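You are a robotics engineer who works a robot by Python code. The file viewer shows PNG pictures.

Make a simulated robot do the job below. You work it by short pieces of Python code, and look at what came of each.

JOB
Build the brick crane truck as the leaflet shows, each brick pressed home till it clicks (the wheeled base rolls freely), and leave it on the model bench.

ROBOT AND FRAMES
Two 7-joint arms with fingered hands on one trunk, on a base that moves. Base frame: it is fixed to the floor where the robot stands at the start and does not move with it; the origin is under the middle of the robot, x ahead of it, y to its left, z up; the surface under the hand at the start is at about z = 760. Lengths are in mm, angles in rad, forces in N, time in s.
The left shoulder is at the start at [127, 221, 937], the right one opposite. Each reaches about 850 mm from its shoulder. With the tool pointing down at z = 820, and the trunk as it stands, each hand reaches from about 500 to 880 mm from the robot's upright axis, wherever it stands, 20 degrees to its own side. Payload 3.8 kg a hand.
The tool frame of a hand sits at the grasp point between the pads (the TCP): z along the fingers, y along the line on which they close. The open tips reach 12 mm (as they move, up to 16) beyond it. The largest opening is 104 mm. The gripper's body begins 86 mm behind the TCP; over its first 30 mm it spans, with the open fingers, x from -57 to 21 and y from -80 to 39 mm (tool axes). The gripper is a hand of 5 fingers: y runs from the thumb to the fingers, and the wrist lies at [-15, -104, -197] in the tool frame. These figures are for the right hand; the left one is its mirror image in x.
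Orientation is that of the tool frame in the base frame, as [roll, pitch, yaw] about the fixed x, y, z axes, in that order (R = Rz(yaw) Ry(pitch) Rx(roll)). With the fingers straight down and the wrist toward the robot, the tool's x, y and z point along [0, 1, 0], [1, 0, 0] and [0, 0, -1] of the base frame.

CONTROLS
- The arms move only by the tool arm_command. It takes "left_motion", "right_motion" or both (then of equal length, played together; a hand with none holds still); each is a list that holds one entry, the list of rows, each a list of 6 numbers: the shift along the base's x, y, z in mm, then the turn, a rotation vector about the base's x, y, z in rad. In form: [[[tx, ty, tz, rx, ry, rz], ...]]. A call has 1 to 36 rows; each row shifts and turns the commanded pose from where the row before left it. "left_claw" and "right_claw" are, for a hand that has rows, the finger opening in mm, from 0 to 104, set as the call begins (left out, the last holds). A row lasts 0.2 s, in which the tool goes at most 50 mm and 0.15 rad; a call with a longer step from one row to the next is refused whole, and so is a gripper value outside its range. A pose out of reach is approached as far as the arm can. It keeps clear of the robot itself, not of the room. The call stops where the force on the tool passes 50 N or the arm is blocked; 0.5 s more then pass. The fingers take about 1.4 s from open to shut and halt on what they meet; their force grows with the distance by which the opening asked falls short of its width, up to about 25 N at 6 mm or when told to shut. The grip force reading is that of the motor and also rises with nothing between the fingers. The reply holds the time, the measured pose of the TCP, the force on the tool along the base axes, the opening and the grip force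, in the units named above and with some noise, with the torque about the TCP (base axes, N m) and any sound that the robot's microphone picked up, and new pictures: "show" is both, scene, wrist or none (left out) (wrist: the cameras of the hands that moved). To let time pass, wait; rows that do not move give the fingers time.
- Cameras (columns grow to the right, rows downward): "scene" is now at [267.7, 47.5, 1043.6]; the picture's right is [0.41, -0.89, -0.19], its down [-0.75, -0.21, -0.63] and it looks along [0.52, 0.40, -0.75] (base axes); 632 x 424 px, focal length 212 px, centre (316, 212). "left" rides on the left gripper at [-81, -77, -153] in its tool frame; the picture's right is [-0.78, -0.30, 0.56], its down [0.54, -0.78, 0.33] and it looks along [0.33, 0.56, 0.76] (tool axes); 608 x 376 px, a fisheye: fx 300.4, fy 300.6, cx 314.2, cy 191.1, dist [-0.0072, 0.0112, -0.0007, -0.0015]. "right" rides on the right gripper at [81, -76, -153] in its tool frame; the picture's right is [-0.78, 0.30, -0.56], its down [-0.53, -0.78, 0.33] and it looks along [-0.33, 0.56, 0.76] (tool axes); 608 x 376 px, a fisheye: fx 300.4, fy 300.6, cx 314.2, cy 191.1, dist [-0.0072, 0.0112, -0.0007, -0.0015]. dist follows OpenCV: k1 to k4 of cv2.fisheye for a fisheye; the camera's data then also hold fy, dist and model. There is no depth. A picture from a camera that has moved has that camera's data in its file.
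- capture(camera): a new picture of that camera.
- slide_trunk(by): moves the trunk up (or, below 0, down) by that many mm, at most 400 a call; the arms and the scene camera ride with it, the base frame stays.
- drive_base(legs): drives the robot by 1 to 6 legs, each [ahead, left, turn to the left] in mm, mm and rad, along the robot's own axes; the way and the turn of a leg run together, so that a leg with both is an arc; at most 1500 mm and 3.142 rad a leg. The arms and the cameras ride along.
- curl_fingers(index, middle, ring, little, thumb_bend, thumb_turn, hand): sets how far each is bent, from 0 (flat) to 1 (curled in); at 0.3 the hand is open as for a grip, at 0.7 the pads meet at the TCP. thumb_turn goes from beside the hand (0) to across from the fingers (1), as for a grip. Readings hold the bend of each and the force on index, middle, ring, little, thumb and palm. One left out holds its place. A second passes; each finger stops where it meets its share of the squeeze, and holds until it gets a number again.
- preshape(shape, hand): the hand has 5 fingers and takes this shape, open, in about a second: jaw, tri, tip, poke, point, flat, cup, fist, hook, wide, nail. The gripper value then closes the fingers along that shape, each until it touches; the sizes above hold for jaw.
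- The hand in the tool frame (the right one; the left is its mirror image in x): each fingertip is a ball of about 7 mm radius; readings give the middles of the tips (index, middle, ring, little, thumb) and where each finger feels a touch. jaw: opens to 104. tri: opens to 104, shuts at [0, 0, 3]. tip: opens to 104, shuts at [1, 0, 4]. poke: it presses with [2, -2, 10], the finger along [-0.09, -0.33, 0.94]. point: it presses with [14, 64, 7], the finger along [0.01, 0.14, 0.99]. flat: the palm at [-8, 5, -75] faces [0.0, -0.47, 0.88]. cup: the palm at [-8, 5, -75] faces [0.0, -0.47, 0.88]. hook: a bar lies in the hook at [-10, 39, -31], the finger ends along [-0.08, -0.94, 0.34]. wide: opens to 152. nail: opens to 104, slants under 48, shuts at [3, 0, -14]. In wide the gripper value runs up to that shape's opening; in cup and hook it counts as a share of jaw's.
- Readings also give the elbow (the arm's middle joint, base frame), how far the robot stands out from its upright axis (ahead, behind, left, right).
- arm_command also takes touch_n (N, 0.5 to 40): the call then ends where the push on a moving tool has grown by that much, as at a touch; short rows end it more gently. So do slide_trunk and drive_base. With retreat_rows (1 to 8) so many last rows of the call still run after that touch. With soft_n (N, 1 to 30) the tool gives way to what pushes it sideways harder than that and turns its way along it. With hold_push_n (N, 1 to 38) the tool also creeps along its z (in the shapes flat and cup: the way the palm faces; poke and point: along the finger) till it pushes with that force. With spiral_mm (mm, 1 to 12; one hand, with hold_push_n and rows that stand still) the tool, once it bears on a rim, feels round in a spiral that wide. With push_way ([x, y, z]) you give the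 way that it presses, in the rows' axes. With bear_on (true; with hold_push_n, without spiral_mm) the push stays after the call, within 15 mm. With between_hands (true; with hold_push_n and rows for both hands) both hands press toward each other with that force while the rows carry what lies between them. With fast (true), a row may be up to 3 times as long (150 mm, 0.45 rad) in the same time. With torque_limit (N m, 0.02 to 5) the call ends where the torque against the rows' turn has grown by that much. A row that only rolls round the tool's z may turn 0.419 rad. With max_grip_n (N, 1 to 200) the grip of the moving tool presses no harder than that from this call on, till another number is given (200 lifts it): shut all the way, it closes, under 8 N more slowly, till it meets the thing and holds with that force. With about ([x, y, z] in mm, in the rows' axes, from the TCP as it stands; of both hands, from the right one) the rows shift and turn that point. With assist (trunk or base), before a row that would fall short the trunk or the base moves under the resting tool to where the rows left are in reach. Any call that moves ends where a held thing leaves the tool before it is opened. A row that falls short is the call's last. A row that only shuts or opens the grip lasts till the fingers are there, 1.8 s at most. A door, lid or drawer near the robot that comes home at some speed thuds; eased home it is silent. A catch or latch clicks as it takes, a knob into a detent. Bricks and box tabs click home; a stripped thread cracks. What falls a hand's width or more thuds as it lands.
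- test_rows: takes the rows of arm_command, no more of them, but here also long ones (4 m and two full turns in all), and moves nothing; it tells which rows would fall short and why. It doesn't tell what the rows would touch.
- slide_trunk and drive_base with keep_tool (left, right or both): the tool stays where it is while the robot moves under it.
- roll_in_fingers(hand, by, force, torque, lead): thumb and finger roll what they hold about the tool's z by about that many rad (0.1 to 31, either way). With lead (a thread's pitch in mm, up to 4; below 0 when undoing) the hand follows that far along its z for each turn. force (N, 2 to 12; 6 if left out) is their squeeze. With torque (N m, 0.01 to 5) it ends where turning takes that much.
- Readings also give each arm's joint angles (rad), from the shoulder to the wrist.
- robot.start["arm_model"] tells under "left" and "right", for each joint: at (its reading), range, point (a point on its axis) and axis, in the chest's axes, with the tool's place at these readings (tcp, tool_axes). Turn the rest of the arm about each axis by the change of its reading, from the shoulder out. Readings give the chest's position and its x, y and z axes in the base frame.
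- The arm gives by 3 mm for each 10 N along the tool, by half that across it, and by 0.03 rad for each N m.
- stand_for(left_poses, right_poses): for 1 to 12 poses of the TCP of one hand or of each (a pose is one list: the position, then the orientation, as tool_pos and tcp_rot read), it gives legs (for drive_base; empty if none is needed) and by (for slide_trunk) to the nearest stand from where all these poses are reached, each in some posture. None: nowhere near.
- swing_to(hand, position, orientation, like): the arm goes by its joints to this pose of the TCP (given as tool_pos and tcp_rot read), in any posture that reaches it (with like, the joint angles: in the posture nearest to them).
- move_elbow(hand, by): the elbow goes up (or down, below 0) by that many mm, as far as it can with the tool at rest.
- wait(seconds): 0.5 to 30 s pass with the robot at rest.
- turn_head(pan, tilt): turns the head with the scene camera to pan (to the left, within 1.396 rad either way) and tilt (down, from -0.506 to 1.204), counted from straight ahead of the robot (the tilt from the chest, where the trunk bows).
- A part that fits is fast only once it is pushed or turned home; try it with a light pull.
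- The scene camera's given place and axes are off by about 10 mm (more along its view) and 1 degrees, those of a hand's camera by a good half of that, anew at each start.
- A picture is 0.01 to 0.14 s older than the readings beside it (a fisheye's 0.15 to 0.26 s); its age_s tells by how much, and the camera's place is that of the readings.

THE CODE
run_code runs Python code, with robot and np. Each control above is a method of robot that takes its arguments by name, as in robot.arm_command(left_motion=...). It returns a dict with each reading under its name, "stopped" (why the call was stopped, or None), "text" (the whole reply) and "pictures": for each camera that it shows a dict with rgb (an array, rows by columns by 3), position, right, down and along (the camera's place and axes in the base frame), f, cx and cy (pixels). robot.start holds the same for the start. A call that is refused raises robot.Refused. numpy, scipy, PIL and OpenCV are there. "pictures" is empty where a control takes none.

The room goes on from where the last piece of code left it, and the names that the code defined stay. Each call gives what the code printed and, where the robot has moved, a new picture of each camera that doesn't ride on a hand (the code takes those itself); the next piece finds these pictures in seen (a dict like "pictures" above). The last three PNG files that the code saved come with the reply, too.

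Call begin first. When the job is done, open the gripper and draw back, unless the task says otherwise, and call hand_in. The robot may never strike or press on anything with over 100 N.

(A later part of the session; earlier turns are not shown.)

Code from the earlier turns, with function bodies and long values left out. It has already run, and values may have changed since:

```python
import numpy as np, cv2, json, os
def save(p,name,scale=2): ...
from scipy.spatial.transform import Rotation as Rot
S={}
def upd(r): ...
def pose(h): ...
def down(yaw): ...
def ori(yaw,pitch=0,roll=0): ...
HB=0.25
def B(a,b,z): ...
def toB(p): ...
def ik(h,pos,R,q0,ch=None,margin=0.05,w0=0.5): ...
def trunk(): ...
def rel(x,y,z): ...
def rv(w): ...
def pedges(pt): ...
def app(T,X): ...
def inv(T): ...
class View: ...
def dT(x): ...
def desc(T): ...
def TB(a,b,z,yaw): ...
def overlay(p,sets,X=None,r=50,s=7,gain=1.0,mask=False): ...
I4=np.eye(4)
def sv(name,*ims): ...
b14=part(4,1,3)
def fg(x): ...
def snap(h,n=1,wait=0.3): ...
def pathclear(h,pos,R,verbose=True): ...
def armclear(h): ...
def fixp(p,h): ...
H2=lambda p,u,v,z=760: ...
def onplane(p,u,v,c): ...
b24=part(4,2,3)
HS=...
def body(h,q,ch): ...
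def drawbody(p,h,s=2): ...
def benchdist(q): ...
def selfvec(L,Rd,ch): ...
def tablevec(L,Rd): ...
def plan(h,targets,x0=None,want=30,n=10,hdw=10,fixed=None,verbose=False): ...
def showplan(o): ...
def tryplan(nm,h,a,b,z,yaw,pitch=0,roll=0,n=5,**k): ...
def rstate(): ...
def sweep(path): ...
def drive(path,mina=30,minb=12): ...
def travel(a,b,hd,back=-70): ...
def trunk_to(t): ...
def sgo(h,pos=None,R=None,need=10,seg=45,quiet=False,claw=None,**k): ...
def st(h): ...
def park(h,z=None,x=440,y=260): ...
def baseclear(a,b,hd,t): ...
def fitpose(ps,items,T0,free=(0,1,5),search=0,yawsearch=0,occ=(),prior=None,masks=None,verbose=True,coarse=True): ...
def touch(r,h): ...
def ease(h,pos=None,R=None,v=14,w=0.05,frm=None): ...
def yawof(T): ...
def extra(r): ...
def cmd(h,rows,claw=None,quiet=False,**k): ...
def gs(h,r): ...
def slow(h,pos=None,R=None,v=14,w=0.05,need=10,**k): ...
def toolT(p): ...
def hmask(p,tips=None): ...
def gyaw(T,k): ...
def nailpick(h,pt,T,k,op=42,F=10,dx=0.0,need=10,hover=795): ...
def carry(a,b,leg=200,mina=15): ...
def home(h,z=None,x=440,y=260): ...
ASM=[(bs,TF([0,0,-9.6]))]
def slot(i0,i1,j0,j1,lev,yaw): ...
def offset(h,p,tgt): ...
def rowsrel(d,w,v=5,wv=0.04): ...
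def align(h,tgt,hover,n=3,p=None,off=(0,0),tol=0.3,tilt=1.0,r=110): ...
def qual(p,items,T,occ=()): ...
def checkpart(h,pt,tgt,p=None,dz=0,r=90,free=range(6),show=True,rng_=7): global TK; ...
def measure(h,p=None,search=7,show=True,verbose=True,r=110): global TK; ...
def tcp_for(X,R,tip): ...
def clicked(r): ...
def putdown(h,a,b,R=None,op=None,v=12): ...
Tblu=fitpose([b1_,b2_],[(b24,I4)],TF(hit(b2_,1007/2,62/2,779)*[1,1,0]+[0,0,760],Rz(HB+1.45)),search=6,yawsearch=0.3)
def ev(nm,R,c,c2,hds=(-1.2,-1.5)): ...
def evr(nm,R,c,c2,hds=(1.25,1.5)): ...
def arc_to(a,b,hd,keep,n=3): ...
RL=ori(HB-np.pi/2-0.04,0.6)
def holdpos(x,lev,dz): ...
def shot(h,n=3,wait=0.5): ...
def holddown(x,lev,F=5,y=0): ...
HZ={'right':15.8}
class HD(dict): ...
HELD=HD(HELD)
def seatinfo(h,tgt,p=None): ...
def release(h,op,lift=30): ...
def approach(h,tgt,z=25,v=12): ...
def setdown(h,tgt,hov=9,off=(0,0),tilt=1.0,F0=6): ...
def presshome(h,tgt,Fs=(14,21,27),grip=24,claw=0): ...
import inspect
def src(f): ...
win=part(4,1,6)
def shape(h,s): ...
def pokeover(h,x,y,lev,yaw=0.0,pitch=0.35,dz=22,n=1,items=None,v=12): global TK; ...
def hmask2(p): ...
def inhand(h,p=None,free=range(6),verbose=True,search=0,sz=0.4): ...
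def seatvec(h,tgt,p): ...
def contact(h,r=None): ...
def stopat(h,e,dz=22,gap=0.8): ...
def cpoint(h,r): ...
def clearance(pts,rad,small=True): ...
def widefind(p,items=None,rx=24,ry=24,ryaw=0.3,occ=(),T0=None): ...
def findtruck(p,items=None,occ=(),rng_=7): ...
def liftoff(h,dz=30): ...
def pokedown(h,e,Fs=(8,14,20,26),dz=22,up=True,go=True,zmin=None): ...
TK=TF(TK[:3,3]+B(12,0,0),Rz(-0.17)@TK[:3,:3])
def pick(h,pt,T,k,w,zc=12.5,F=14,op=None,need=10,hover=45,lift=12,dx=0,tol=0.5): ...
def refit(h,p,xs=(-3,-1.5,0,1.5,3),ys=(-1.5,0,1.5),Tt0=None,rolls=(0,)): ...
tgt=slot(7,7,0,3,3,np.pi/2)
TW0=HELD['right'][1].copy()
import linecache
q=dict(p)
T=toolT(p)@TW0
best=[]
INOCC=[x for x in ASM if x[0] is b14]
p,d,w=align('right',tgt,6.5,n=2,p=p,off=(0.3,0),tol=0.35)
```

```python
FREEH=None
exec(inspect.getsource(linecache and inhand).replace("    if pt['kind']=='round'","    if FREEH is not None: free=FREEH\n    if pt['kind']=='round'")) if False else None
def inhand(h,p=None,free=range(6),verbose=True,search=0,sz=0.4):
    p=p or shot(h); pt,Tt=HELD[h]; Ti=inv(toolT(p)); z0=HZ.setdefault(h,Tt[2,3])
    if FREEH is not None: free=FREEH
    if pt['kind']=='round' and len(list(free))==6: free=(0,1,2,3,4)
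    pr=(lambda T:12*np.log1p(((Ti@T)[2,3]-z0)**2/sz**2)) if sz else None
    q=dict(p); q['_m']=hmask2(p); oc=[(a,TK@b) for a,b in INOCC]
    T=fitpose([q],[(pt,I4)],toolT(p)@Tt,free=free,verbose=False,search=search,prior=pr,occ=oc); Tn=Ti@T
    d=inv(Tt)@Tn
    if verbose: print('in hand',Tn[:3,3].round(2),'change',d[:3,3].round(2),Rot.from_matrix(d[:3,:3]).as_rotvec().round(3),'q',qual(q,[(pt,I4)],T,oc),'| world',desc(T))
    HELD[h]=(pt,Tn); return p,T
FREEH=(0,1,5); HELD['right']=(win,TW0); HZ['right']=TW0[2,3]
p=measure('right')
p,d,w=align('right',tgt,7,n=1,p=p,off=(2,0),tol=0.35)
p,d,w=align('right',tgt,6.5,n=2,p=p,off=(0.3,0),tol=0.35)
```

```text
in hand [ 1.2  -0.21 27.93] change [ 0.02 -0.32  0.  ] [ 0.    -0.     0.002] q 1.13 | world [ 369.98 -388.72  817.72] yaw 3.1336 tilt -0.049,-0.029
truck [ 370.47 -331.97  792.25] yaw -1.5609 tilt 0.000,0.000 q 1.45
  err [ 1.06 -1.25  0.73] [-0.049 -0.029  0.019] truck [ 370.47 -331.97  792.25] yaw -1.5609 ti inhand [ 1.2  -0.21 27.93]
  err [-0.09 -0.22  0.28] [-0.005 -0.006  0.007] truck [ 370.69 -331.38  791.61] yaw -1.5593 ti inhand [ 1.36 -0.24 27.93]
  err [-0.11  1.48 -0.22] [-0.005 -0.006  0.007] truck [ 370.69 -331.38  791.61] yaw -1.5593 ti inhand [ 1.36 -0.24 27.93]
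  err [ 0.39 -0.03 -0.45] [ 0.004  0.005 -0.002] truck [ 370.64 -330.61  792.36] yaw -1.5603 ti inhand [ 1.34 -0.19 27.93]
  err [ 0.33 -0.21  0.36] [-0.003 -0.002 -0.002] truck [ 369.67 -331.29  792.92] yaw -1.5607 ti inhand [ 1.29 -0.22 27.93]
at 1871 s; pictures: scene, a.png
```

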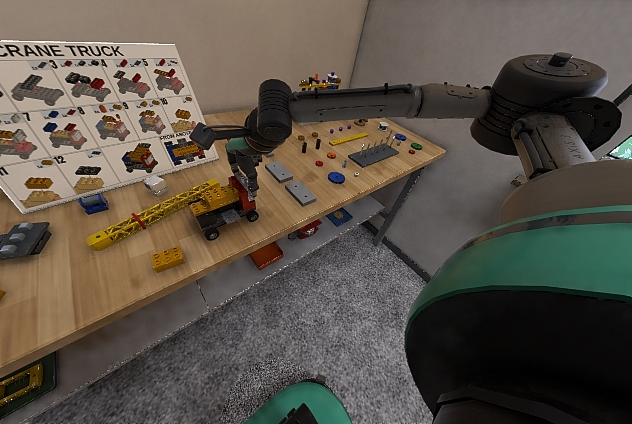

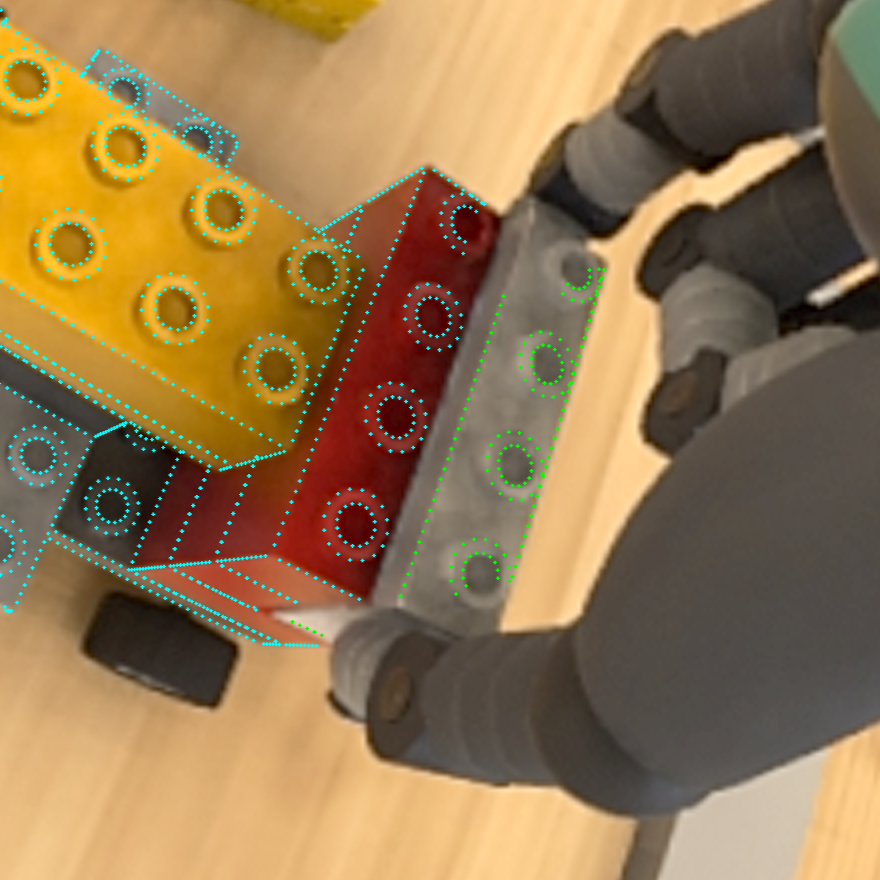

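```python
r=cmd('right',[[d[0],d[1],-0.4,0,0,w[2]]]+[[0,0,-0.6,0,0,0]]*10,touch_n=1.5)
r=cmd('right',[[0]*6]*5,hold_push_n=4,push_way=[0,0,-1])
p=measure('right'); seatvec('right',tgt,p)
```

```text
t1873.1 [ 371.9 -388.4  842.1] F[-0.5,0.2,0.8] M[0.0,0.03,0.01] open 57.8 ff[12.4,0.0,12.8] touch [[0.6,30.5,4.1],-,[1.6,-32.6,3.3]] TOUCHSTOP
t1874.2 [ 373.4 -390.2  841.7] F[0.05,0.43,3.04] M[0.01,0.01,0.02] open 57.6 ff[12.7,0.0,12.9] touch [[1.1,30.3,3.5],-,[0.2,-33.4,3.3]] 
in hand [ 0.65 -0.02 27.93] change [-0.19  0.64 -0.  ] [-0.     0.     0.006] q 1.23 | world [ 373.04 -389.31  813.49] yaw -3.1220 tilt -0.004,0.001
truck [ 371.32 -332.3   792.44] yaw -1.5596 tilt 0.000,0.000 q 1.4
  d (to target) bench [-1.09  1.02 -1.85] sight [ 0.36 -0.42 -0.83] rot [-0.004  0.001 -0.008]
   if proud 0: lateral needed [-1.88  1.95] depth err 2.22
   if proud 3.6: lateral needed [-0.34  0.14] depth err -2.1
   if proud 4.4: lateral needed [-0.   -0.27] depth err -3.06
at 1875 s; pictures: scene, a.png
```

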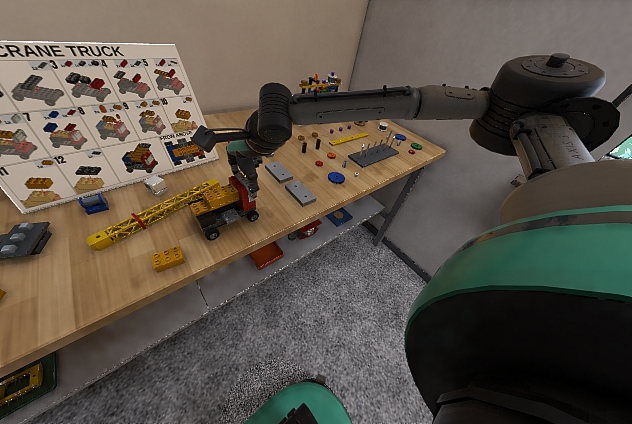

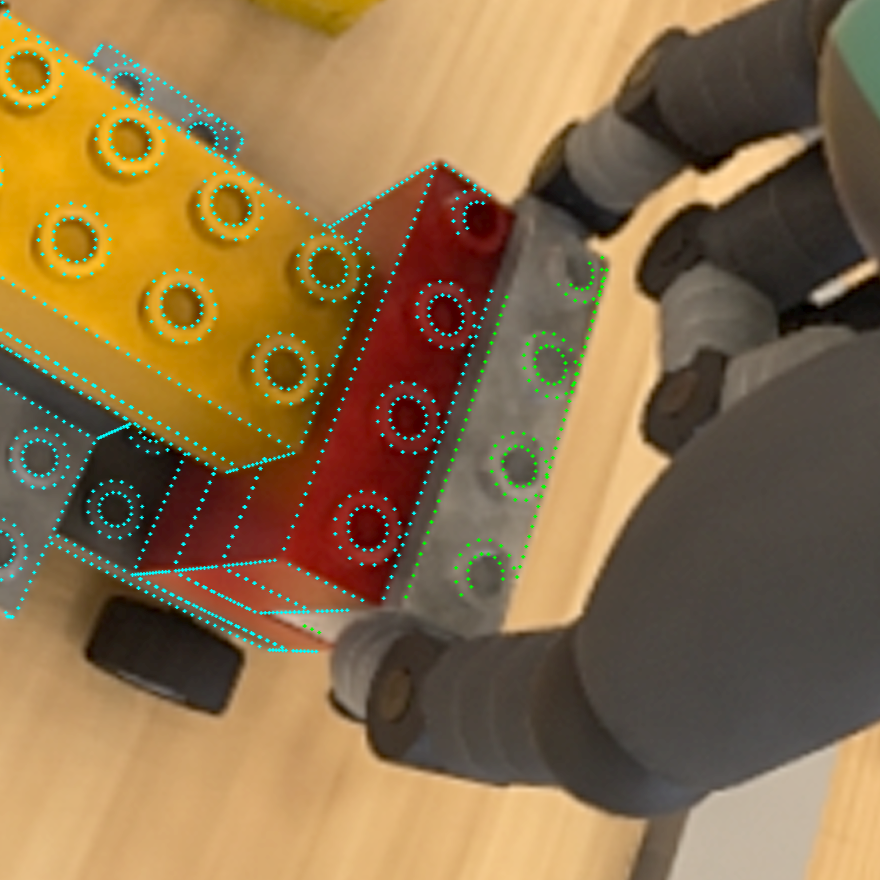

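```python
def bringstop(x,lev,gap=0.8,pitch=0.6):
    h='left'; R=ori(HB-np.pi/2-0.04,pitch); tip=np.array(S[h+'_fingertips'][0])
    pos=app(TK,[x,0,lev*6.4+75])-R@tip+B(0,45,0)
    if np.linalg.norm(pose(h)[0]-pos)>40: slow(h,pos,R,v=22,w=0.07)
    slow(h,app(TK,[x,0,lev*6.4+22])-R@tip,R,v=10)
    p=shot(h); e=app(TK,[x,0,lev*6.4+22])-(p['tool'][0]+p['tool'][1]@tip); print('  stop err',toB(e).round(1))
    stopat(h,e,gap=gap); print('  stop tip',app(inv(TK),pose(h)[0]+pose(h)[1]@np.array(S[h+'_fingertips'][0])).round(1))
tipL=np.array(S['left_fingertips'][0])
pos=app(TK,[-48,0,32+75])-RL@tipL+B(0,45,0); print(pathclear('left',pos,RL))
print(robot.test_rows(left_motion=[ease('left',pos,RL,30,0.1)+[list(B(0,-45,-66))+[0,0,0]]])['text'].split('\n')[0])
```

```text
(223, 22, np.float64(0.0))
every row is in reach
at 1875 s; pictures: scene
```

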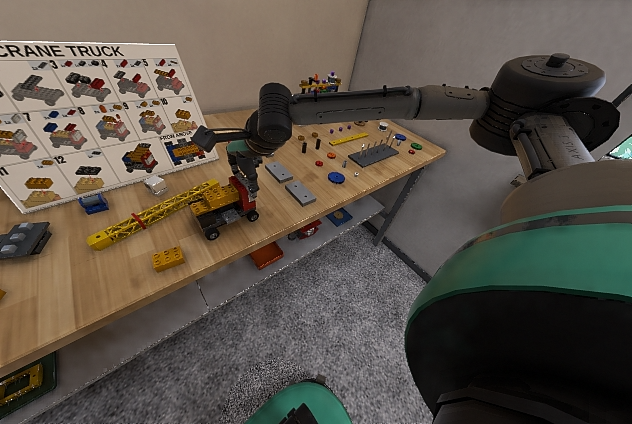

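```python
bringstop(-48,5); st('left'); st('right')
p=measure('right'); seatvec('right',tgt,p)
```

```text
stop err [-1.3 -0.3 -0.6]
t1887.4 [ 372.9 -281.2  834.9] F[-0.4,0.6,-0.2] M[-0.03,-0.01,0.01] open 0.0 ff[0.5,0.1,0.1] touch [[1.8,3.7,9.6],-,-] TOUCHSTOP
t1888.1 [ 372.9 -281.1  835. ] F[-0.28,-0.43,0.9] M[0.01,-0.03,0.03] open 0.0 ff[0.9,0.0,0.0] touch [[1.8,2.2,10.2],-,-] 
  stop tip [-49.2   0.2  40.6]
left [ 372.95 -281.11  835.  ] yaw -1.6132 tilt 0.002,-0.599 clear (209, 33) F [-0.5, -1.0, 0.9] open 0.0 grip 0.1 q [ 1.11  0.15 -0.75  1.22  1.71 -1.11 -1.11]
right [ 371.75 -389.27  840.8 ] yaw 0.0011 tilt -0.006,0.011 clear (180, 33) F [0.6, -0.6, 1.6] open 56.5 grip 12.7 q [-0.87  2.03  1.    2.02  1.11 -0.98  1.08]
in hand [ 0.17  0.26 27.93] change [-0.27  0.48 -0.  ] [ 0.    -0.     0.004] q 1.23 | world [ 372.16 -389.12  812.76] yaw -3.1204 tilt -0.004,-0.000
truck [ 370.35 -331.42  792.07] yaw -1.5647 tilt 0.000,0.000 q 1.36
  d (to target) bench [-1.47  1.7  -1.5 ] sight [ 0.35 -0.42 -0.83] rot [-0.004 -0.    -0.015]
   if proud 0: lateral needed [-2.1   2.46] depth err 1.8
   if proud 3.6: lateral needed [-0.57  0.64] depth err -2.52
   if proud 4.4: lateral needed [-0.23  0.23] depth err -3.48
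at 1889 s; pictures: scene, a.png
```

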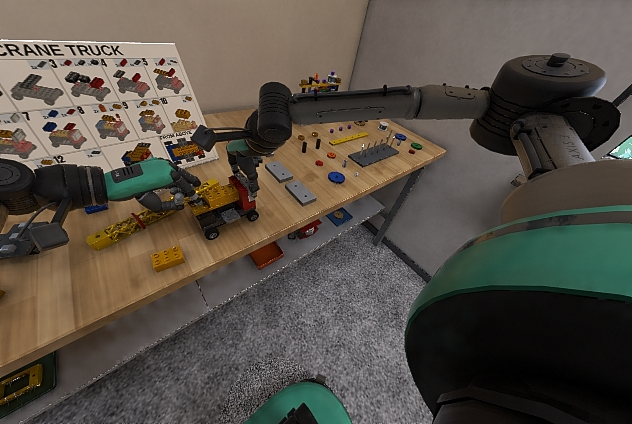

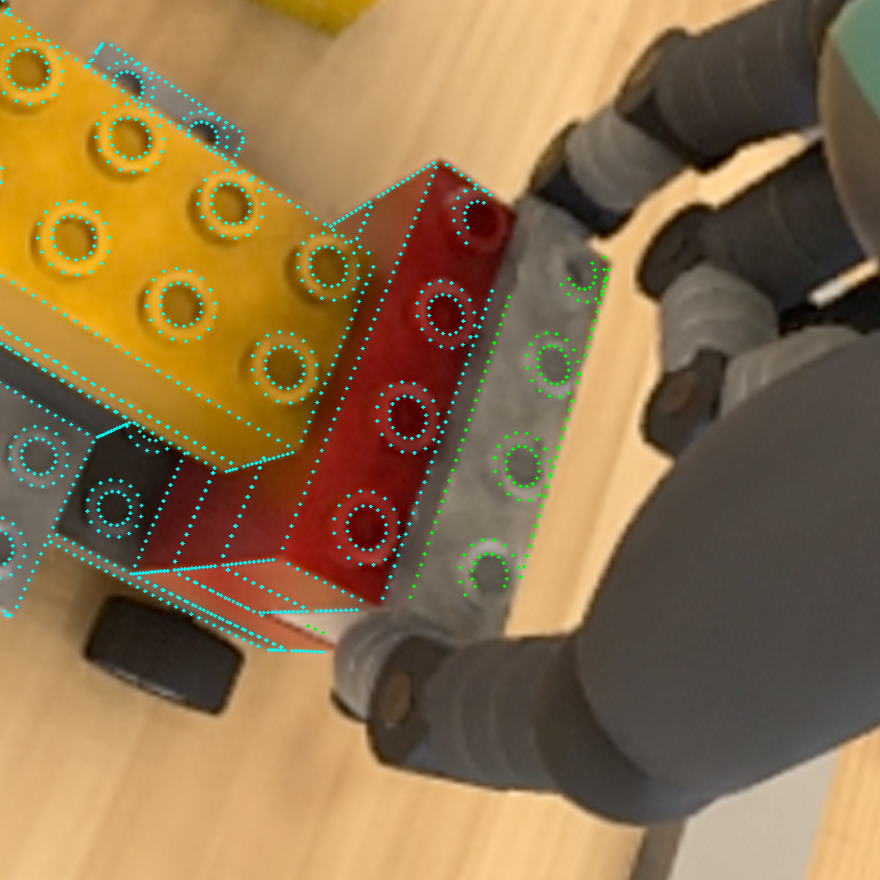

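```python
r=cmd('right',[[0]*6]*4,claw=35,max_grip_n=24,hold_push_n=5,push_way=[0,0,-1])
for F in (10,15,20):
    r=cmd('right',[[0]*6]*6,hold_push_n=F,push_way=[0,0,-1]); print('   left',r.get('left_mean force'))
    if clicked(r): break
p=measure('right'); seatvec('right',tgt,p)
```

```text
t1890.1 [ 371.7 -388.8  840.3] F[-1.21,0.0,4.55] M[-0.01,-0.01,0.08] open 51.5 ff[24.3,0.0,24.9] touch [[-1.0,30.5,3.7],-,[-0.2,-33.2,3.3]] 
t1891.6 [ 373.  -388.5  839.9] F[-1.56,-0.57,8.25] M[-0.02,0.0,0.01] open 51.1 ff[23.3,0.1,25.3] touch [[-1.3,30.8,3.6],-,[-0.1,-32.1,2.2]] 
   left [0.19, 0.09, 0.2]
['heard: click']
t1893.1 [ 372.5 -387.2  836.1] F[-2.03,-0.71,12.16] M[-0.03,-0.01,0.0] open 50.8 ff[23.6,0.0,26.6] touch [[-1.7,29.9,4.5],-,[-1.0,-33.2,2.5]] 
   left [0.16, 0.18, 0.17]
in hand [-1.79  0.25 27.95] change [ 0.04  1.95 -0.  ] [-0.     0.    -0.008] q 1.24 | world [ 372.7  -388.98  808.37] yaw -3.1257 tilt -0.004,0.007
truck [ 370.64 -331.1   792.83] yaw -1.5715 tilt 0.000,0.000 q 1.34
  d (to target) bench [-2.1   1.88  3.67] sight [ 0.36 -0.43 -0.83] rot [-0.004  0.007 -0.017]
   if proud 0: lateral needed [-0.5  -0.03] depth err -4.43
   if proud 3.6: lateral needed [ 1.07 -1.9 ] depth err -8.78
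   if proud 4.4: lateral needed [ 1.42 -2.31] depth err -9.75
at 1894 s; pictures: scene, a.png
```

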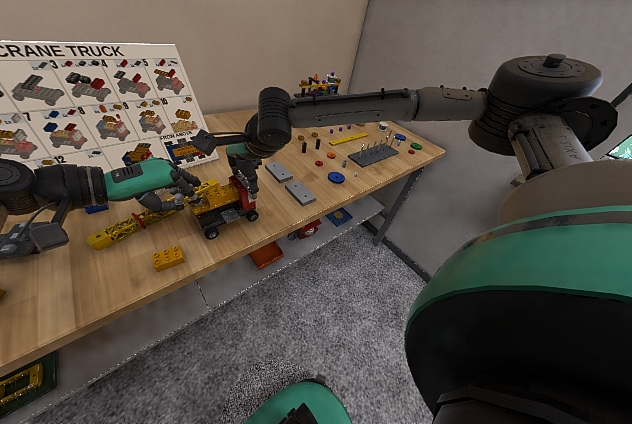

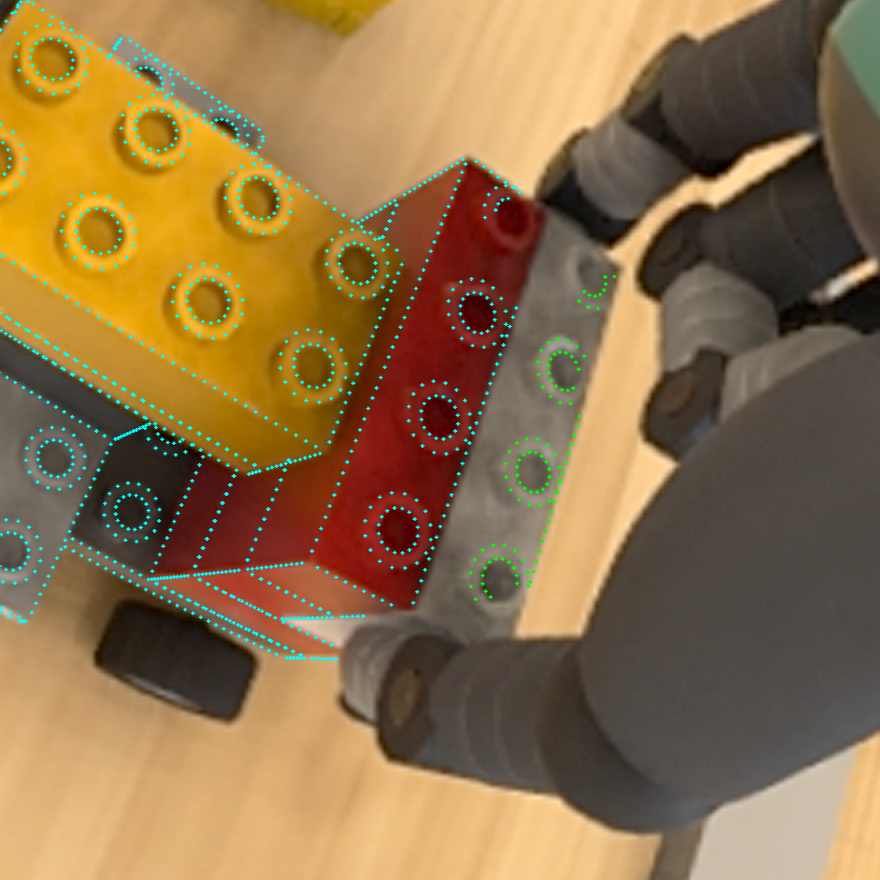

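```python
FREEH=None; INOCC=[]
release('right',76,lift=50)
liftoff('left'); slow('left',pose('left')[0]+B(-10,90,50),v=16)
slow('right',pose('right')[0]+B(10,-75,-10),v=12)
p,T=checkpart('right',win,tgt); ASM.append((win,tgt))
print(desc(Tblu))
for h in ('left','right'):
  for k in (0,1,-1,2):
    R=down(gyaw(Tblu,k)); sg=1 if h=='right' else -1
    L=np.array([np.r_[Tblu[:2,3],777]+R@(np.array(c,float)*[sg,1,1]) for c,r in HS]); c=clearance(L,np.array([r for _,r in HS])); print(h,k,round(c.min()),c.argmin())
```

```text
height only 0.54 q 1.87 | free [ 1.06 -0.73 -0.31] [-0.015 -0.02   0.005] q 1.89 | truck [ 371.16 -334.07  792.57] yaw -1.5719  q 1.6
[867.57  28.45 760.  ] yaw 1.5423 tilt 0.000,0.000
left 0 -10 7
left 1 -35 0
left -1 19 0
left 2 45 5
right 0 28 7
right 1 -35 0
right -1 6 0
right 2 -10 7
at 1908 s; pictures: scene, a.png
```

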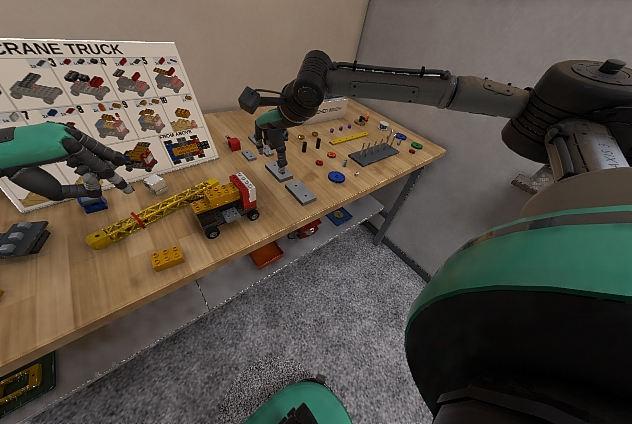

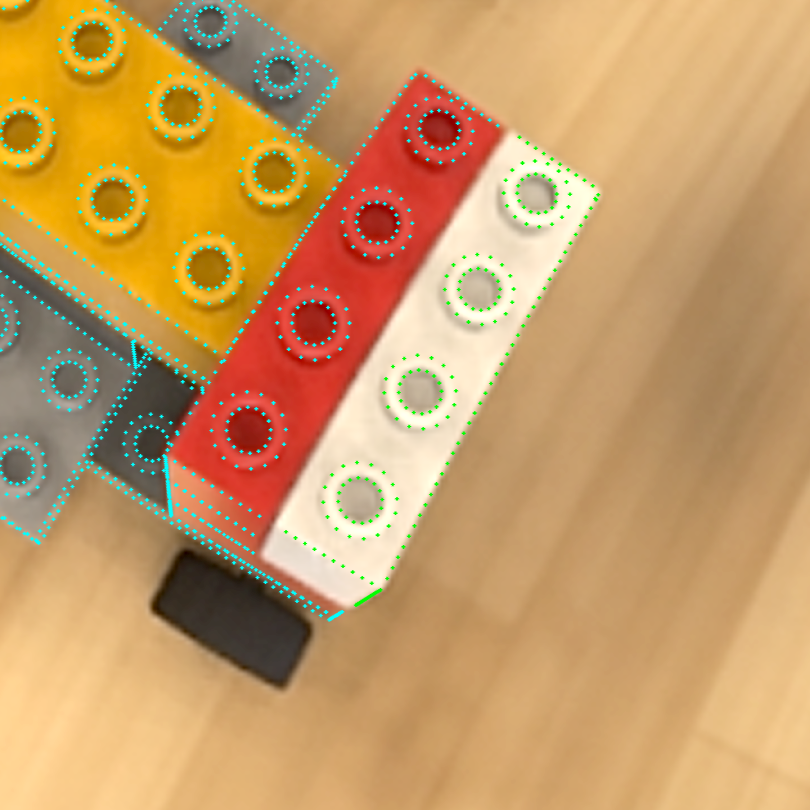

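```python
slow('right',B(300,-480,1000),v=20); home('right',z=1130,x=380,y=290)
R=down(gyaw(Tblu,2))
o=plan('left',[(np.r_[Tblu[:2,3],776],R),(np.r_[Tblu[:2,3],830],R)],n=14,hdw=3); [showplan(x) for x in o[:6]]
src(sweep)
```

```text
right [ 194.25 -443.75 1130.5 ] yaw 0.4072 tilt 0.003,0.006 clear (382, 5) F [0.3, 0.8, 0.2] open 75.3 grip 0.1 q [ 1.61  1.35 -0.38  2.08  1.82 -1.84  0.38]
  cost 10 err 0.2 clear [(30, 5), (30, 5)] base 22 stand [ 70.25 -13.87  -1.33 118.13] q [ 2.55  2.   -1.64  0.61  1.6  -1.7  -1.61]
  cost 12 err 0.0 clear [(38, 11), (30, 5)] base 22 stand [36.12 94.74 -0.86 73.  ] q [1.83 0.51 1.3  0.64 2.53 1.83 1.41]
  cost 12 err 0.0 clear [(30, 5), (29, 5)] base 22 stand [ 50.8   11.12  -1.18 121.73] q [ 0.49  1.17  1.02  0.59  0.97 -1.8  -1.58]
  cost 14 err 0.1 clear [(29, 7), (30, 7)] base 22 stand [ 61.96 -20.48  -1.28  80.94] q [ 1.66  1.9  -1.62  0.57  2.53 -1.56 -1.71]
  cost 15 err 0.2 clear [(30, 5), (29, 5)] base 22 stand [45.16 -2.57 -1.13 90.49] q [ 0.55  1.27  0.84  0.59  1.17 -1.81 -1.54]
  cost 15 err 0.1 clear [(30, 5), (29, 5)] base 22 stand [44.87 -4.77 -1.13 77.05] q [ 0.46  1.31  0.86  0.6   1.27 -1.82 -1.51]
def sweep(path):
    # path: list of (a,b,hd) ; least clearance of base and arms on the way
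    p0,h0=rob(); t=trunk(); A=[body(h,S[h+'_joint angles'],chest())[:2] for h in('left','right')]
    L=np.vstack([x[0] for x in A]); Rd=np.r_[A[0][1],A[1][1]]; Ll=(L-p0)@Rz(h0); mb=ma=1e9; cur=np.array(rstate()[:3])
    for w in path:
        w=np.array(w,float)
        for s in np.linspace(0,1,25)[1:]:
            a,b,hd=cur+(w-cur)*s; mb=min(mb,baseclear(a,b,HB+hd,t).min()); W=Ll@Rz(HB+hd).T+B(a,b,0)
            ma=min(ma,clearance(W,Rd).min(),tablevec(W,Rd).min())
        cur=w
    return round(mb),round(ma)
at 1915 s; pictures: scene
```

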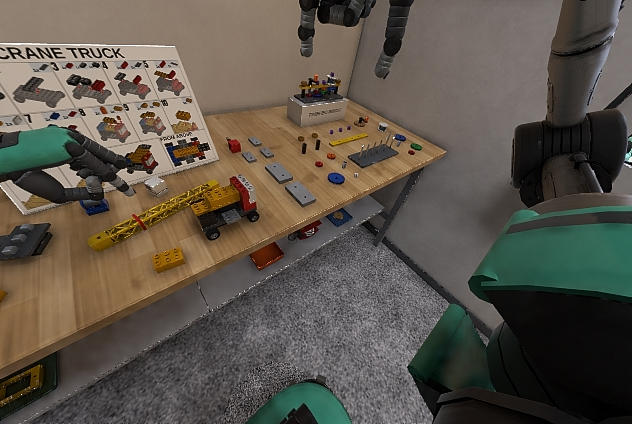

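```python
c=Tblu[:3,3]
for nm,R in (('across',down(gyaw(Tblu,-1))),('across roll',ori(gyaw(Tblu,-1),0,0.15)),('across roll-',ori(gyaw(Tblu,-1),0,-0.15)),('ends roll+',ori(gyaw(Tblu,2),0,0.35)),('ends roll-',ori(gyaw(Tblu,2),0,-0.35))):
    wr=toB(np.r_[c[:2],777]+R@np.array([15,-104,-197.]))
    o=plan('left',[(np.r_[c[:2],776],R),(np.r_[c[:2],825],R)],n=7,hdw=3,want=40); print(nm,'wrist',wr.round()); [showplan(x) for x in o[:3]]
```

```text
across wrist [764.  46. 974.]
  cost 498 err 2.4 clear [(22, 22), (8, 22)] base 22 stand [ 41.62  41.41  -0.67 246.54] q [ 1.58  0.69 -2.29  0.69  1.59 -0.53  0.93]
  cost 499 err 2.4 clear [(22, 22), (8, 22)] base 22 stand [ 33.56   7.15  -0.85 279.23] q [ 1.26  1.04 -1.8   0.77  1.28 -0.53  0.93]
  cost 560 err 2.5 clear [(22, 20), (8, 22)] base 22 stand [  68.47 -102.59   -0.24  198.74] q [ 1.71  0.42 -2.26  0.64  1.8  -0.56  0.55]
across roll wrist [763.  17. 974.]
  cost 1613 err 3.8 clear [(6, 20), (-10, 22)] base 22 stand [ 37.68 149.59  -0.9  231.04] q [ 1.66  0.77 -2.33  0.73  1.45 -0.73  1.11]
  cost 1674 err 3.4 clear [(4, 20), (-10, 22)] base 23 stand [ 39.35  66.91  -0.7  216.72] q [ 1.72  0.69 -2.33  0.79  1.44 -0.71  1.03]
  cost 1763 err 4.0 clear [(3, 20), (-10, 22)] base 22 stand [ 63.47 -15.08  -0.45 226.33] q [ 1.61  0.5  -2.16  0.67  1.4  -0.69  0.87]
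across roll- wrist [765.  76. 970.]
  cost 78 err 0.8 clear [(40, 27), (18, 29)] base 57 stand [ -10.02 -215.53   -0.53   68.38] q [ 1.57  1.25 -0.93  0.9   1.38 -1.04  0.14]
  cost 79 err 0.9 clear [(40, 7), (18, 29)] base 22 stand [  54.18 -217.12   -0.14  120.48] q [ 1.45  0.57 -0.71  0.76  0.94 -1.05  0.14]
  cost 79 err 0.9 clear [(40, 27), (18, 29)] base 22 stand [ 33.83 -65.86  -0.99 239.53] q [-0.83  1.93 -0.29  1.1   0.24  0.1   2.62]
ends roll+ wrist [817. 134. 967.]
  cost 2 err 0.0 clear [(40, 7), (40, 11)] base 22 stand [  34.77 -136.78   -1.05   55.68] q [ 1.59  1.96 -1.44  0.81  2.55 -1.33 -1.93]
  cost 13 err 0.0 clear [(43, 7), (39, 7)] base 22 stand [  35.08 -170.51   -0.48  106.26] q [ 1.41  0.76  0.03  0.53  1.   -1.56 -1.84]
  cost 15 err 0.0 clear [(50, 11), (40, 11)] base 22 stand [  28.65 -186.06   -0.79  123.45] q [ 1.68  1.43 -1.7   0.5   2.57 -1.28 -2.05]
ends roll- wrist [952. 130. 957.]
  cost 1919 err 5.9 clear [(-3, 22), (-1, 22)] base 21 stand [112.45 117.17  -1.53  66.76] q [ 2.14  1.97 -1.46  0.45  1.98 -1.89 -1.34]
  cost 1920 err 5.9 clear [(-3, 22), (-1, 22)] base 21 stand [112.49 117.17  -1.53  66.27] q [ 2.1   1.97 -1.48  0.45  2.03 -1.88 -1.35]
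  cost 1920 err 5.9 clear [(-3, 22), (-1, 22)] base 21 stand [112.47 116.49  -1.53  67.07] q [ 2.12  1.97 -1.48  0.45  2.01 -1.88 -1.35]
at 1915 s; pictures: none, as the robot has not moved
```

```python
for ro in (0.25,0.4):
  R=ori(gyaw(Tblu,2),0,ro)
  for t in (220,300,380):
    o=plan('left',[(np.r_[c[:2],776],R),(B(850,50,930),R),(B(820,70,1090),R)],n=5,hdw=3,want=45,fixed={3:t}); print('roll',ro,'trunk',t); [showplan(x) for x in o[:2]]
```

```text
roll 0.25 trunk 220
  cost 38 err 0.4 clear [(40, 7), (65, 28), (101, 31)] base 22 stand [ 42.2  -75.17  -1.12 220.  ] q [-0.03  1.41 -0.36  0.45  2.74 -1.15 -2.05]
  cost 52 err 0.4 clear [(41, 7), (44, 7), (53, 5)] base 22 stand [ 34.76   4.43  -0.95 220.  ] q [ 1.1   0.72  1.3   0.47 -0.07 -1.44 -2.  ]
roll 0.25 trunk 300
  cost 10 err 0.2 clear [(45, 7), (65, 28), (101, 31)] base 22 stand [ 85.44 263.6   -1.37 300.  ] q [ 0.56  1.28 -1.1   0.68  2.68 -0.59 -1.66]
  cost 13 err 0.1 clear [(48, 5), (65, 28), (101, 31)] base 22 stand [103.39 348.11  -1.46 300.  ] q [ 0.76  1.24 -1.35  0.62  2.72 -0.54 -1.56]
roll 0.25 trunk 380
  cost 15 err 0.2 clear [(45, 7), (48, 7), (47, 5)] base 22 stand [117.07 205.28  -1.54 380.  ] q [-0.36  0.92  0.35  0.66  2.05 -0.69 -1.74]
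  cost 39 err 0.1 clear [(55, 34), (65, 28), (101, 31)] base 22 stand [119.58 286.9   -1.54 380.  ] q [ 0.11  1.09 -0.61  0.46  2.7  -0.58 -1.85]
roll 0.4 trunk 220
  cost 24 err 0.5 clear [(44, 11), (55, 28), (96, 31)] base 22 stand [ 30.51 -90.09  -0.88 220.  ] q [ 1.55  1.25 -2.42  0.55  0.23  0.95  0.86]
  cost 25 err 0.2 clear [(44, 7), (45, 11), (91, 7)] base 22 stand [ 31.53 -88.76  -0.8  220.  ] q [ 0.88  0.82  0.52  0.45  0.87 -1.31 -2.02]
roll 0.4 trunk 300
  cost 8 err 0.1 clear [(57, 34), (55, 28), (96, 31)] base 22 stand [ 59.53   5.8   -1.25 300.  ] q [ 0.68  1.49 -1.94  0.77  0.74  0.76  0.55]
  cost 11 err 0.2 clear [(42, 7), (55, 28), (96, 31)] base 22 stand [ 61.99 179.72  -1.23 300.  ] q [ 0.57  1.3  -1.13  0.78  2.74 -0.48 -1.88]
roll 0.4 trunk 380
  cost 12 err 0.0 clear [(45, 11), (45, 11), (59, 7)] base 22 stand [100.47  15.93  -1.49 380.  ] q [-0.22  0.62  1.55  0.62  1.06 -1.13 -2.2 ]
  cost 23 err 0.1 clear [(57, 34), (55, 28), (96, 31)] base 22 stand [120.71 352.11  -1.54 380.  ] q [ 0.32  1.04 -0.81  0.48  2.66 -0.36 -1.84]
at 1915 s; pictures: none, as the robot has not moved
```

```python
slow('left',rel(420,240,1080),down(HB-0.5),v=25,w=0.08); home('left',z=1130,x=380,y=290)
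shape('left','tri'); cmd('left',[[0]*6]*3,claw=78,quiet=True)
trunk_to(300); st('left'); st('right')
R=ori(gyaw(Tblu,2),0,0.4)
o=plan('left',[(np.r_[c[:2],776],R),(B(850,50,930),R),(B(820,70,1090),R)],n=8,hdw=3,want=45,fixed={0:45,2:-1.25,3:300}); [showplan(x) for x in o[:5]]
print(baseclear(45,100,HB-1.25,300).min())
```

```text
left [ 191.04  137.82 1130.  ] yaw -0.3938 tilt -0.000,0.001 clear (358, 33) F [0.1, -0.5, 0.4] open 0.0 grip 0.0 q [ 0.89  2.2   0.03  2.08  2.39 -1.23  0.05]
left [ 192.89  139.   1287.3 ] yaw -0.3958 tilt 0.002,0.005 clear (443, 33) F [0.1, 0.1, 1.0] open 77.4 grip 0.0 q [ 0.3   1.97  0.39  1.99  2.11 -1.3   0.17]
right [ 196.33 -441.29 1288.1 ] yaw 0.4082 tilt -0.001,0.004 clear (479, 6) F [-0.7, -0.1, -0.2] open 75.3 grip 0.1 q [ 1.36  1.14 -0.34  1.97  1.61 -1.91  0.33]
  cost 8 err 0.0 clear [(53, 7), (55, 28), (96, 31)] base 39 stand [ 45.   114.09  -1.25 300.  ] q [ 0.58  1.36 -1.39  0.68  0.09  0.6   0.95]
  cost 9 err 0.1 clear [(57, 34), (55, 28), (96, 31)] base 37 stand [ 45.    34.89  -1.25 300.  ] q [ 0.32  1.42 -1.33  0.65  0.38  0.73  0.74]
  cost 11 err 0.1 clear [(57, 34), (55, 28), (96, 31)] base 36 stand [ 45.    24.27  -1.25 300.  ] q [ 0.73  1.41 -1.97  0.63  0.67  0.79  0.65]
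  cost 15 err 0.1 clear [(57, 34), (55, 28), (96, 31)] base 35 stand [ 45.   -14.23  -1.25 300.  ] q [ 0.32  1.4  -1.56  0.54  0.64  0.87  0.65]
  cost 15 err 0.1 clear [(57, 34), (55, 28), (96, 31)] base 39 stand [ 45.   113.75  -1.25 300.  ] q [ 0.86  1.36 -1.82  0.68  0.32  0.61  0.85]
38.70957486694226
at 1926 s; pictures: scene
```

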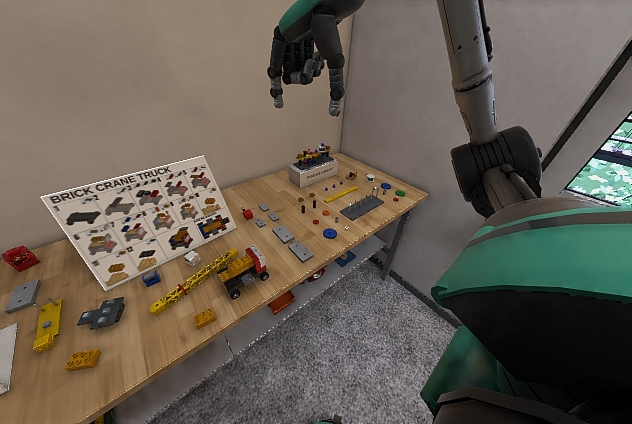

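```python
WP=[(np.r_[c[:2],776],R),(B(850,50,930),R),(B(820,70,1090),R),(B(680,40,1110),R),(B(540,0,1090),R),(B(540,0,776),R)]
o=plan('left',WP,n=8,hdw=3,want=45,fixed={0:45,1:100,2:-1.25,3:300})
for x in o[:4]: showplan(x); print(x[4][4:].reshape(-1,7).round(2))
PL=o[0][4][4:].reshape(-1,7)
travel(45,100,-1.25,back=-120); st('left'); st('right')
```

```text
cost 6811 err 25.8 clear [(37, 7), (51, 7), (68, 7), (75, 7), (80, 5), (44, 33)] base 39 stand [ 45.   100.    -1.25 300.  ] q [ 0.04  1.3  -0.53  0.69  2.74 -0.62 -2.02]
[[ 0.04  1.3  -0.53  0.69  2.74 -0.62 -2.02]
 [-0.68  1.05  0.97  1.25  1.64 -0.99 -1.35]
 [-0.67  1.04  1.4   1.47  1.46 -1.43 -1.13]
 [-0.67  0.8   1.47  2.09  1.41 -1.56 -0.77]
 [-0.67  0.77  1.39  2.39  1.48 -1.61 -0.46]
 [-0.77  0.17  0.58  2.17  0.76 -0.77 -0.95]]
  cost 6811 err 25.8 clear [(37, 7), (54, 7), (74, 7), (81, 7), (83, 5), (44, 33)] base 39 stand [ 45.   100.    -1.25 300.  ] q [ 0.04  1.3  -0.53  0.69  2.74 -0.62 -2.02]
[[ 0.04  1.3  -0.53  0.69  2.74 -0.62 -2.02]
 [-0.71  1.06  0.97  1.25  1.66 -0.98 -1.35]
 [-0.74  1.05  1.43  1.47  1.5  -1.4  -1.13]
 [-0.73  0.8   1.49  2.09  1.44 -1.52 -0.76]
 [-0.7   0.77  1.4   2.39  1.49 -1.59 -0.46]
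 [-0.77  0.17  0.58  2.17  0.76 -0.77 -0.95]]
  cost 6821 err 25.9 clear [(55, 7), (55, 28), (96, 31), (121, 33), (160, 35), (44, 33)] base 39 stand [ 45.   100.    -1.25 300.  ] q [ 0.54  1.37 -1.38  0.68  0.14  0.62  0.91]
[[ 0.54  1.37 -1.38  0.68  0.14  0.62  0.91]
 [ 0.81  1.88 -1.45  1.25 -0.23  0.56  1.28]
 [ 1.04  2.17 -1.24  1.47 -0.73  0.83  1.76]
 [ 1.34  2.44 -1.26  2.09 -1.15  0.83  2.27]
 [ 1.4   2.45 -1.22  2.39 -1.24  0.91  2.59]
 [ 0.83  1.8  -1.91  2.17 -0.64 -0.55  1.57]]
  cost 6821 err 25.9 clear [(55, 7), (55, 28), (96, 31), (121, 33), (160, 35), (44, 33)] base 39 stand [ 45.   100.    -1.25 300.  ] q [ 0.54  1.37 -1.37  0.68  0.14  0.62  0.91]
[[ 0.54  1.37 -1.37  0.68  0.14  0.62  0.91]
 [ 0.81  1.88 -1.45  1.25 -0.23  0.56  1.27]
 [ 1.03  2.17 -1.24  1.47 -0.73  0.83  1.76]
 [ 1.34  2.44 -1.26  2.09 -1.15  0.83  2.27]
 [ 1.4   2.45 -1.22  2.39 -1.24  0.91  2.59]
 [ 0.73  1.79 -1.83  2.17 -0.65 -0.56  1.6 ]]
stand [ 47.34  95.25  -1.26 300.  ] sweep 39 266
left [ 437.76 -178.04 1289.9 ] yaw -1.6578 tilt 0.002,0.002 clear (266, 5) F [0.2, -0.3, 0.5] open 77.4 grip 0.1 q [ 0.3   1.97  0.39  1.99  2.12 -1.3   0.17]
right [-112.93 -357.37 1288.5 ] yaw -0.8548 tilt -0.004,0.003 clear (689, 0) F [0.2, 0.2, 0.1] open 75.3 grip 0.1 q [ 1.36  1.14 -0.34  1.97  1.61 -1.91  0.33]
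at 1935 s; pictures: scene
```

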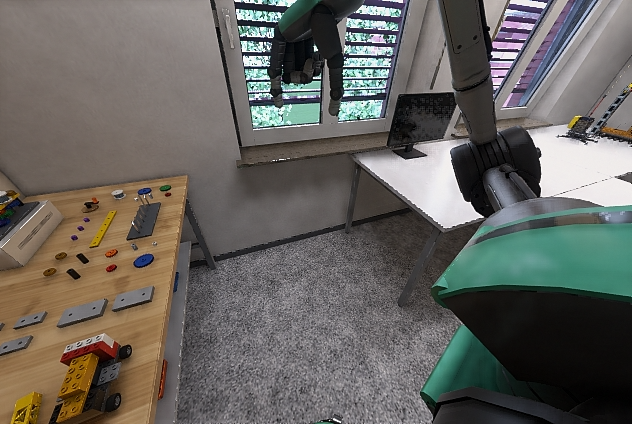

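```python
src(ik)
slow('left',B(700,20,1200),R,v=22,w=0.07); st('left'); print(toB(np.array(S['left_elbow'])))
slow('left',B(820,70,1100),R,v=18); st('left'); print(toB(np.array(S['left_elbow'])))
for q_ in (B(850,50,930),np.r_[c[:2],830],np.r_[c[:2],776]): print(pathclear('left',q_,R))
p=shot('left'); save(p,'a.png')
```

```text
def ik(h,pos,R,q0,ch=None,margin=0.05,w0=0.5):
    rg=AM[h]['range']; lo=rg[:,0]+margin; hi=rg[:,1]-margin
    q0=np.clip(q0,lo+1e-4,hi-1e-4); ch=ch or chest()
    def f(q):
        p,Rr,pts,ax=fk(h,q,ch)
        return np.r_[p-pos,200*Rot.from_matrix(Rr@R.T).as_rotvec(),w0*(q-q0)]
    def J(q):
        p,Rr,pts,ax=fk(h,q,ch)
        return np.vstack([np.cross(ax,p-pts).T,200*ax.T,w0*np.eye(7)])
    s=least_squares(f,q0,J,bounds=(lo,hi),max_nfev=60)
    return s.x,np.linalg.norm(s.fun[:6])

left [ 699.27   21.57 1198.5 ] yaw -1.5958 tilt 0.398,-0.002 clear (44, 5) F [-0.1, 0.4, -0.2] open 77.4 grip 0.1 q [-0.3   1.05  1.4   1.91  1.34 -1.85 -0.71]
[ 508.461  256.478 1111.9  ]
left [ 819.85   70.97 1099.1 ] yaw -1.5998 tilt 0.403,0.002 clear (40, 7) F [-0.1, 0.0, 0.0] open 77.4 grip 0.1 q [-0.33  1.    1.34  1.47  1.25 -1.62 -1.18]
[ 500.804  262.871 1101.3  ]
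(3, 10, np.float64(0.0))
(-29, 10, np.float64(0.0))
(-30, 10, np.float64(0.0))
at 1945 s; pictures: scene, a.png
```

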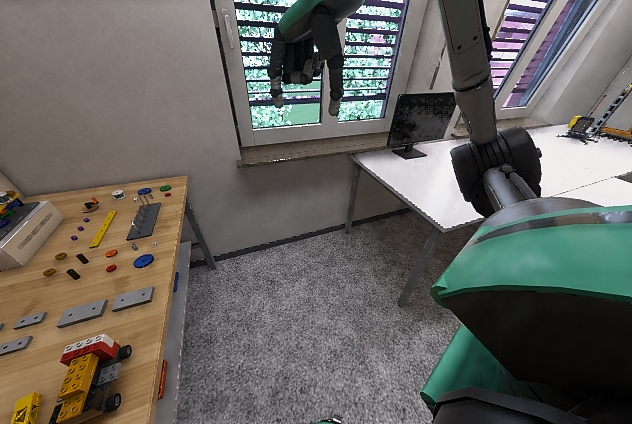

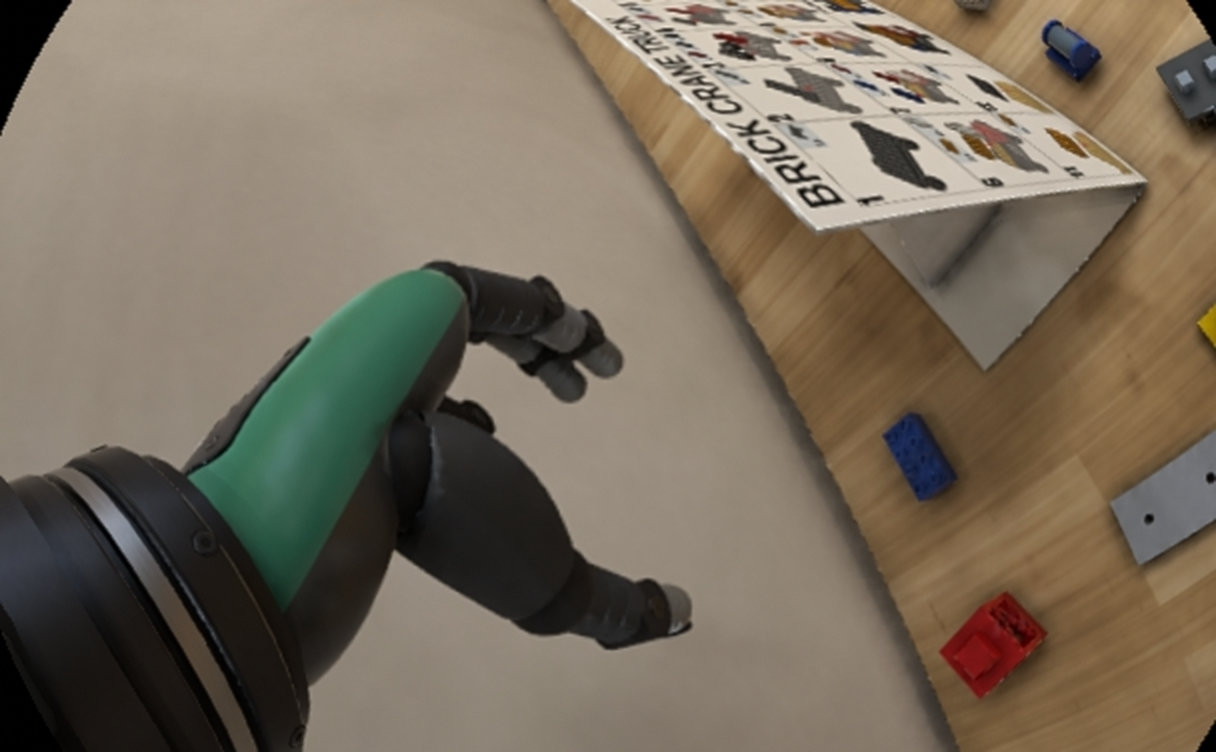

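```python
def elbowgo(h,pos,R=None,step=35,want=42,need=18,v=12,up=25,maxup=4,verbose=True):
    pos=np.array(pos,float); R=pose(h)[1] if R is None else R
    while True:
        p0,R0=pose(h); d=pos-p0; wv=Rot.from_matrix(R@R0.T).as_rotvec(); n=max(np.linalg.norm(d)/step,np.linalg.norm(wv)/0.2); t=min(1,1/max(n,1e-6))
        pi,Ri=p0+t*d,rv(wv*t)@R0
        for k in range(maxup):
            cl=pathclear(h,pi,Ri)
            if cl[0]>=want or cl[1]>18: break
            z0=S[h+'_elbow'][2]; r=upd(robot.move_elbow(hand=h,by=up))
            if r['stopped']: raise RuntimeError(r['stopped'])
            if S[h+'_elbow'][2]-z0<5: break
        slow(h,pi,Ri,v=v,need=need)
        if verbose: print(toB(pose(h)[0]).round(),armclear(h),toB(np.array(S[h+'_elbow'])).round(),np.round(S[h+'_joint angles'],2),round(trunk()))
        if t>=1: break
elbowgo('left',B(850,50,930),R)
p=shot('left'); Tblu=fitpose([p],[(b24,I4)],Tblu,search=6,yawsearch=0.05)
```

```text
[ 827.   68. 1065.] (55, 7) [ 489.  292. 1119.] [-0.59  1.    1.35  1.46  1.41 -1.43 -1.18] 300
[ 832.   63. 1031.] (50, 7) [ 485.  292. 1111.] [-0.59  0.97  1.27  1.43  1.42 -1.34 -1.22] 300
[838.  58. 998.] (44, 7) [ 485.  290. 1104.] [-0.56  0.96  1.18  1.38  1.42 -1.27 -1.26] 300
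[846.  54. 963.] (49, 28) [ 485.  298. 1126.] [-0.71  1.01  1.11  1.32  1.58 -1.09 -1.31] 300
[849.  51. 930.] (49, 7) [ 488.  292. 1118.] [-0.68  1.01  1.01  1.26  1.62 -1.02 -1.36] 300
fit [867.01  29.83 760.  ] yaw 1.5526 tilt 0.000,0.000 q [1.25] n [472]
at 1955 s; pictures: scene
```

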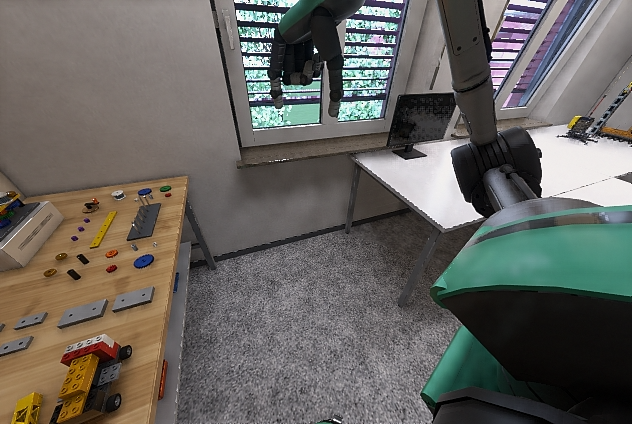

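```python
R=ori(gyaw(Tblu,2),0,0.4); c=Tblu[:3,3]
elbowgo('left',np.r_[c[:2],815]-R@[0,0,3.8],R,step=25,want=36,up=20)
p=shot('left'); Tblu=fitpose([p],[(b24,I4)],Tblu,search=3); sv('a.png',overlay(p,[([(b24,I4)],Tblu)],r=110,s=4,gain=1.5))
print(S['left_fingertips']); print(pathclear('left',np.r_[c[:2],776],R))
```

```text
[852.  46. 906.] (41, 10) [ 493.  286. 1114.] [-0.61  1.02  0.91  1.2   1.63 -0.98 -1.41] 300
[857.  43. 882.] (45, 8) [ 497.  283. 1121.] [-0.69  1.08  0.82  1.15  1.79 -0.86 -1.46] 300
[860.  38. 857.] (47, 10) [ 509.  272. 1133.] [-0.66  1.14  0.66  1.06  1.94 -0.77 -1.55] 300
[863.  35. 832.] (54, 7) [ 520.  257. 1143.] [-0.66  1.23  0.45  0.98  2.2  -0.66 -1.67] 300
[866.  28. 819.] (45, 7) [ 523.  244. 1133.] [-0.5   1.23  0.3   0.92  2.21 -0.66 -1.69] 300
fit [866.18  30.73 760.  ] yaw 1.5497 tilt 0.000,0.000 q [1.37] n [472]
[[-9.5, 46.5, 3.7], [8.8, 46.1, 3.6], [24.7, -7.5, -54.8], [35.9, -8.4, -61.6], [-0.4, -47.4, 2.7]]
(8, 9, np.float64(0.0))
at 1965 s; pictures: scene, a.png
```

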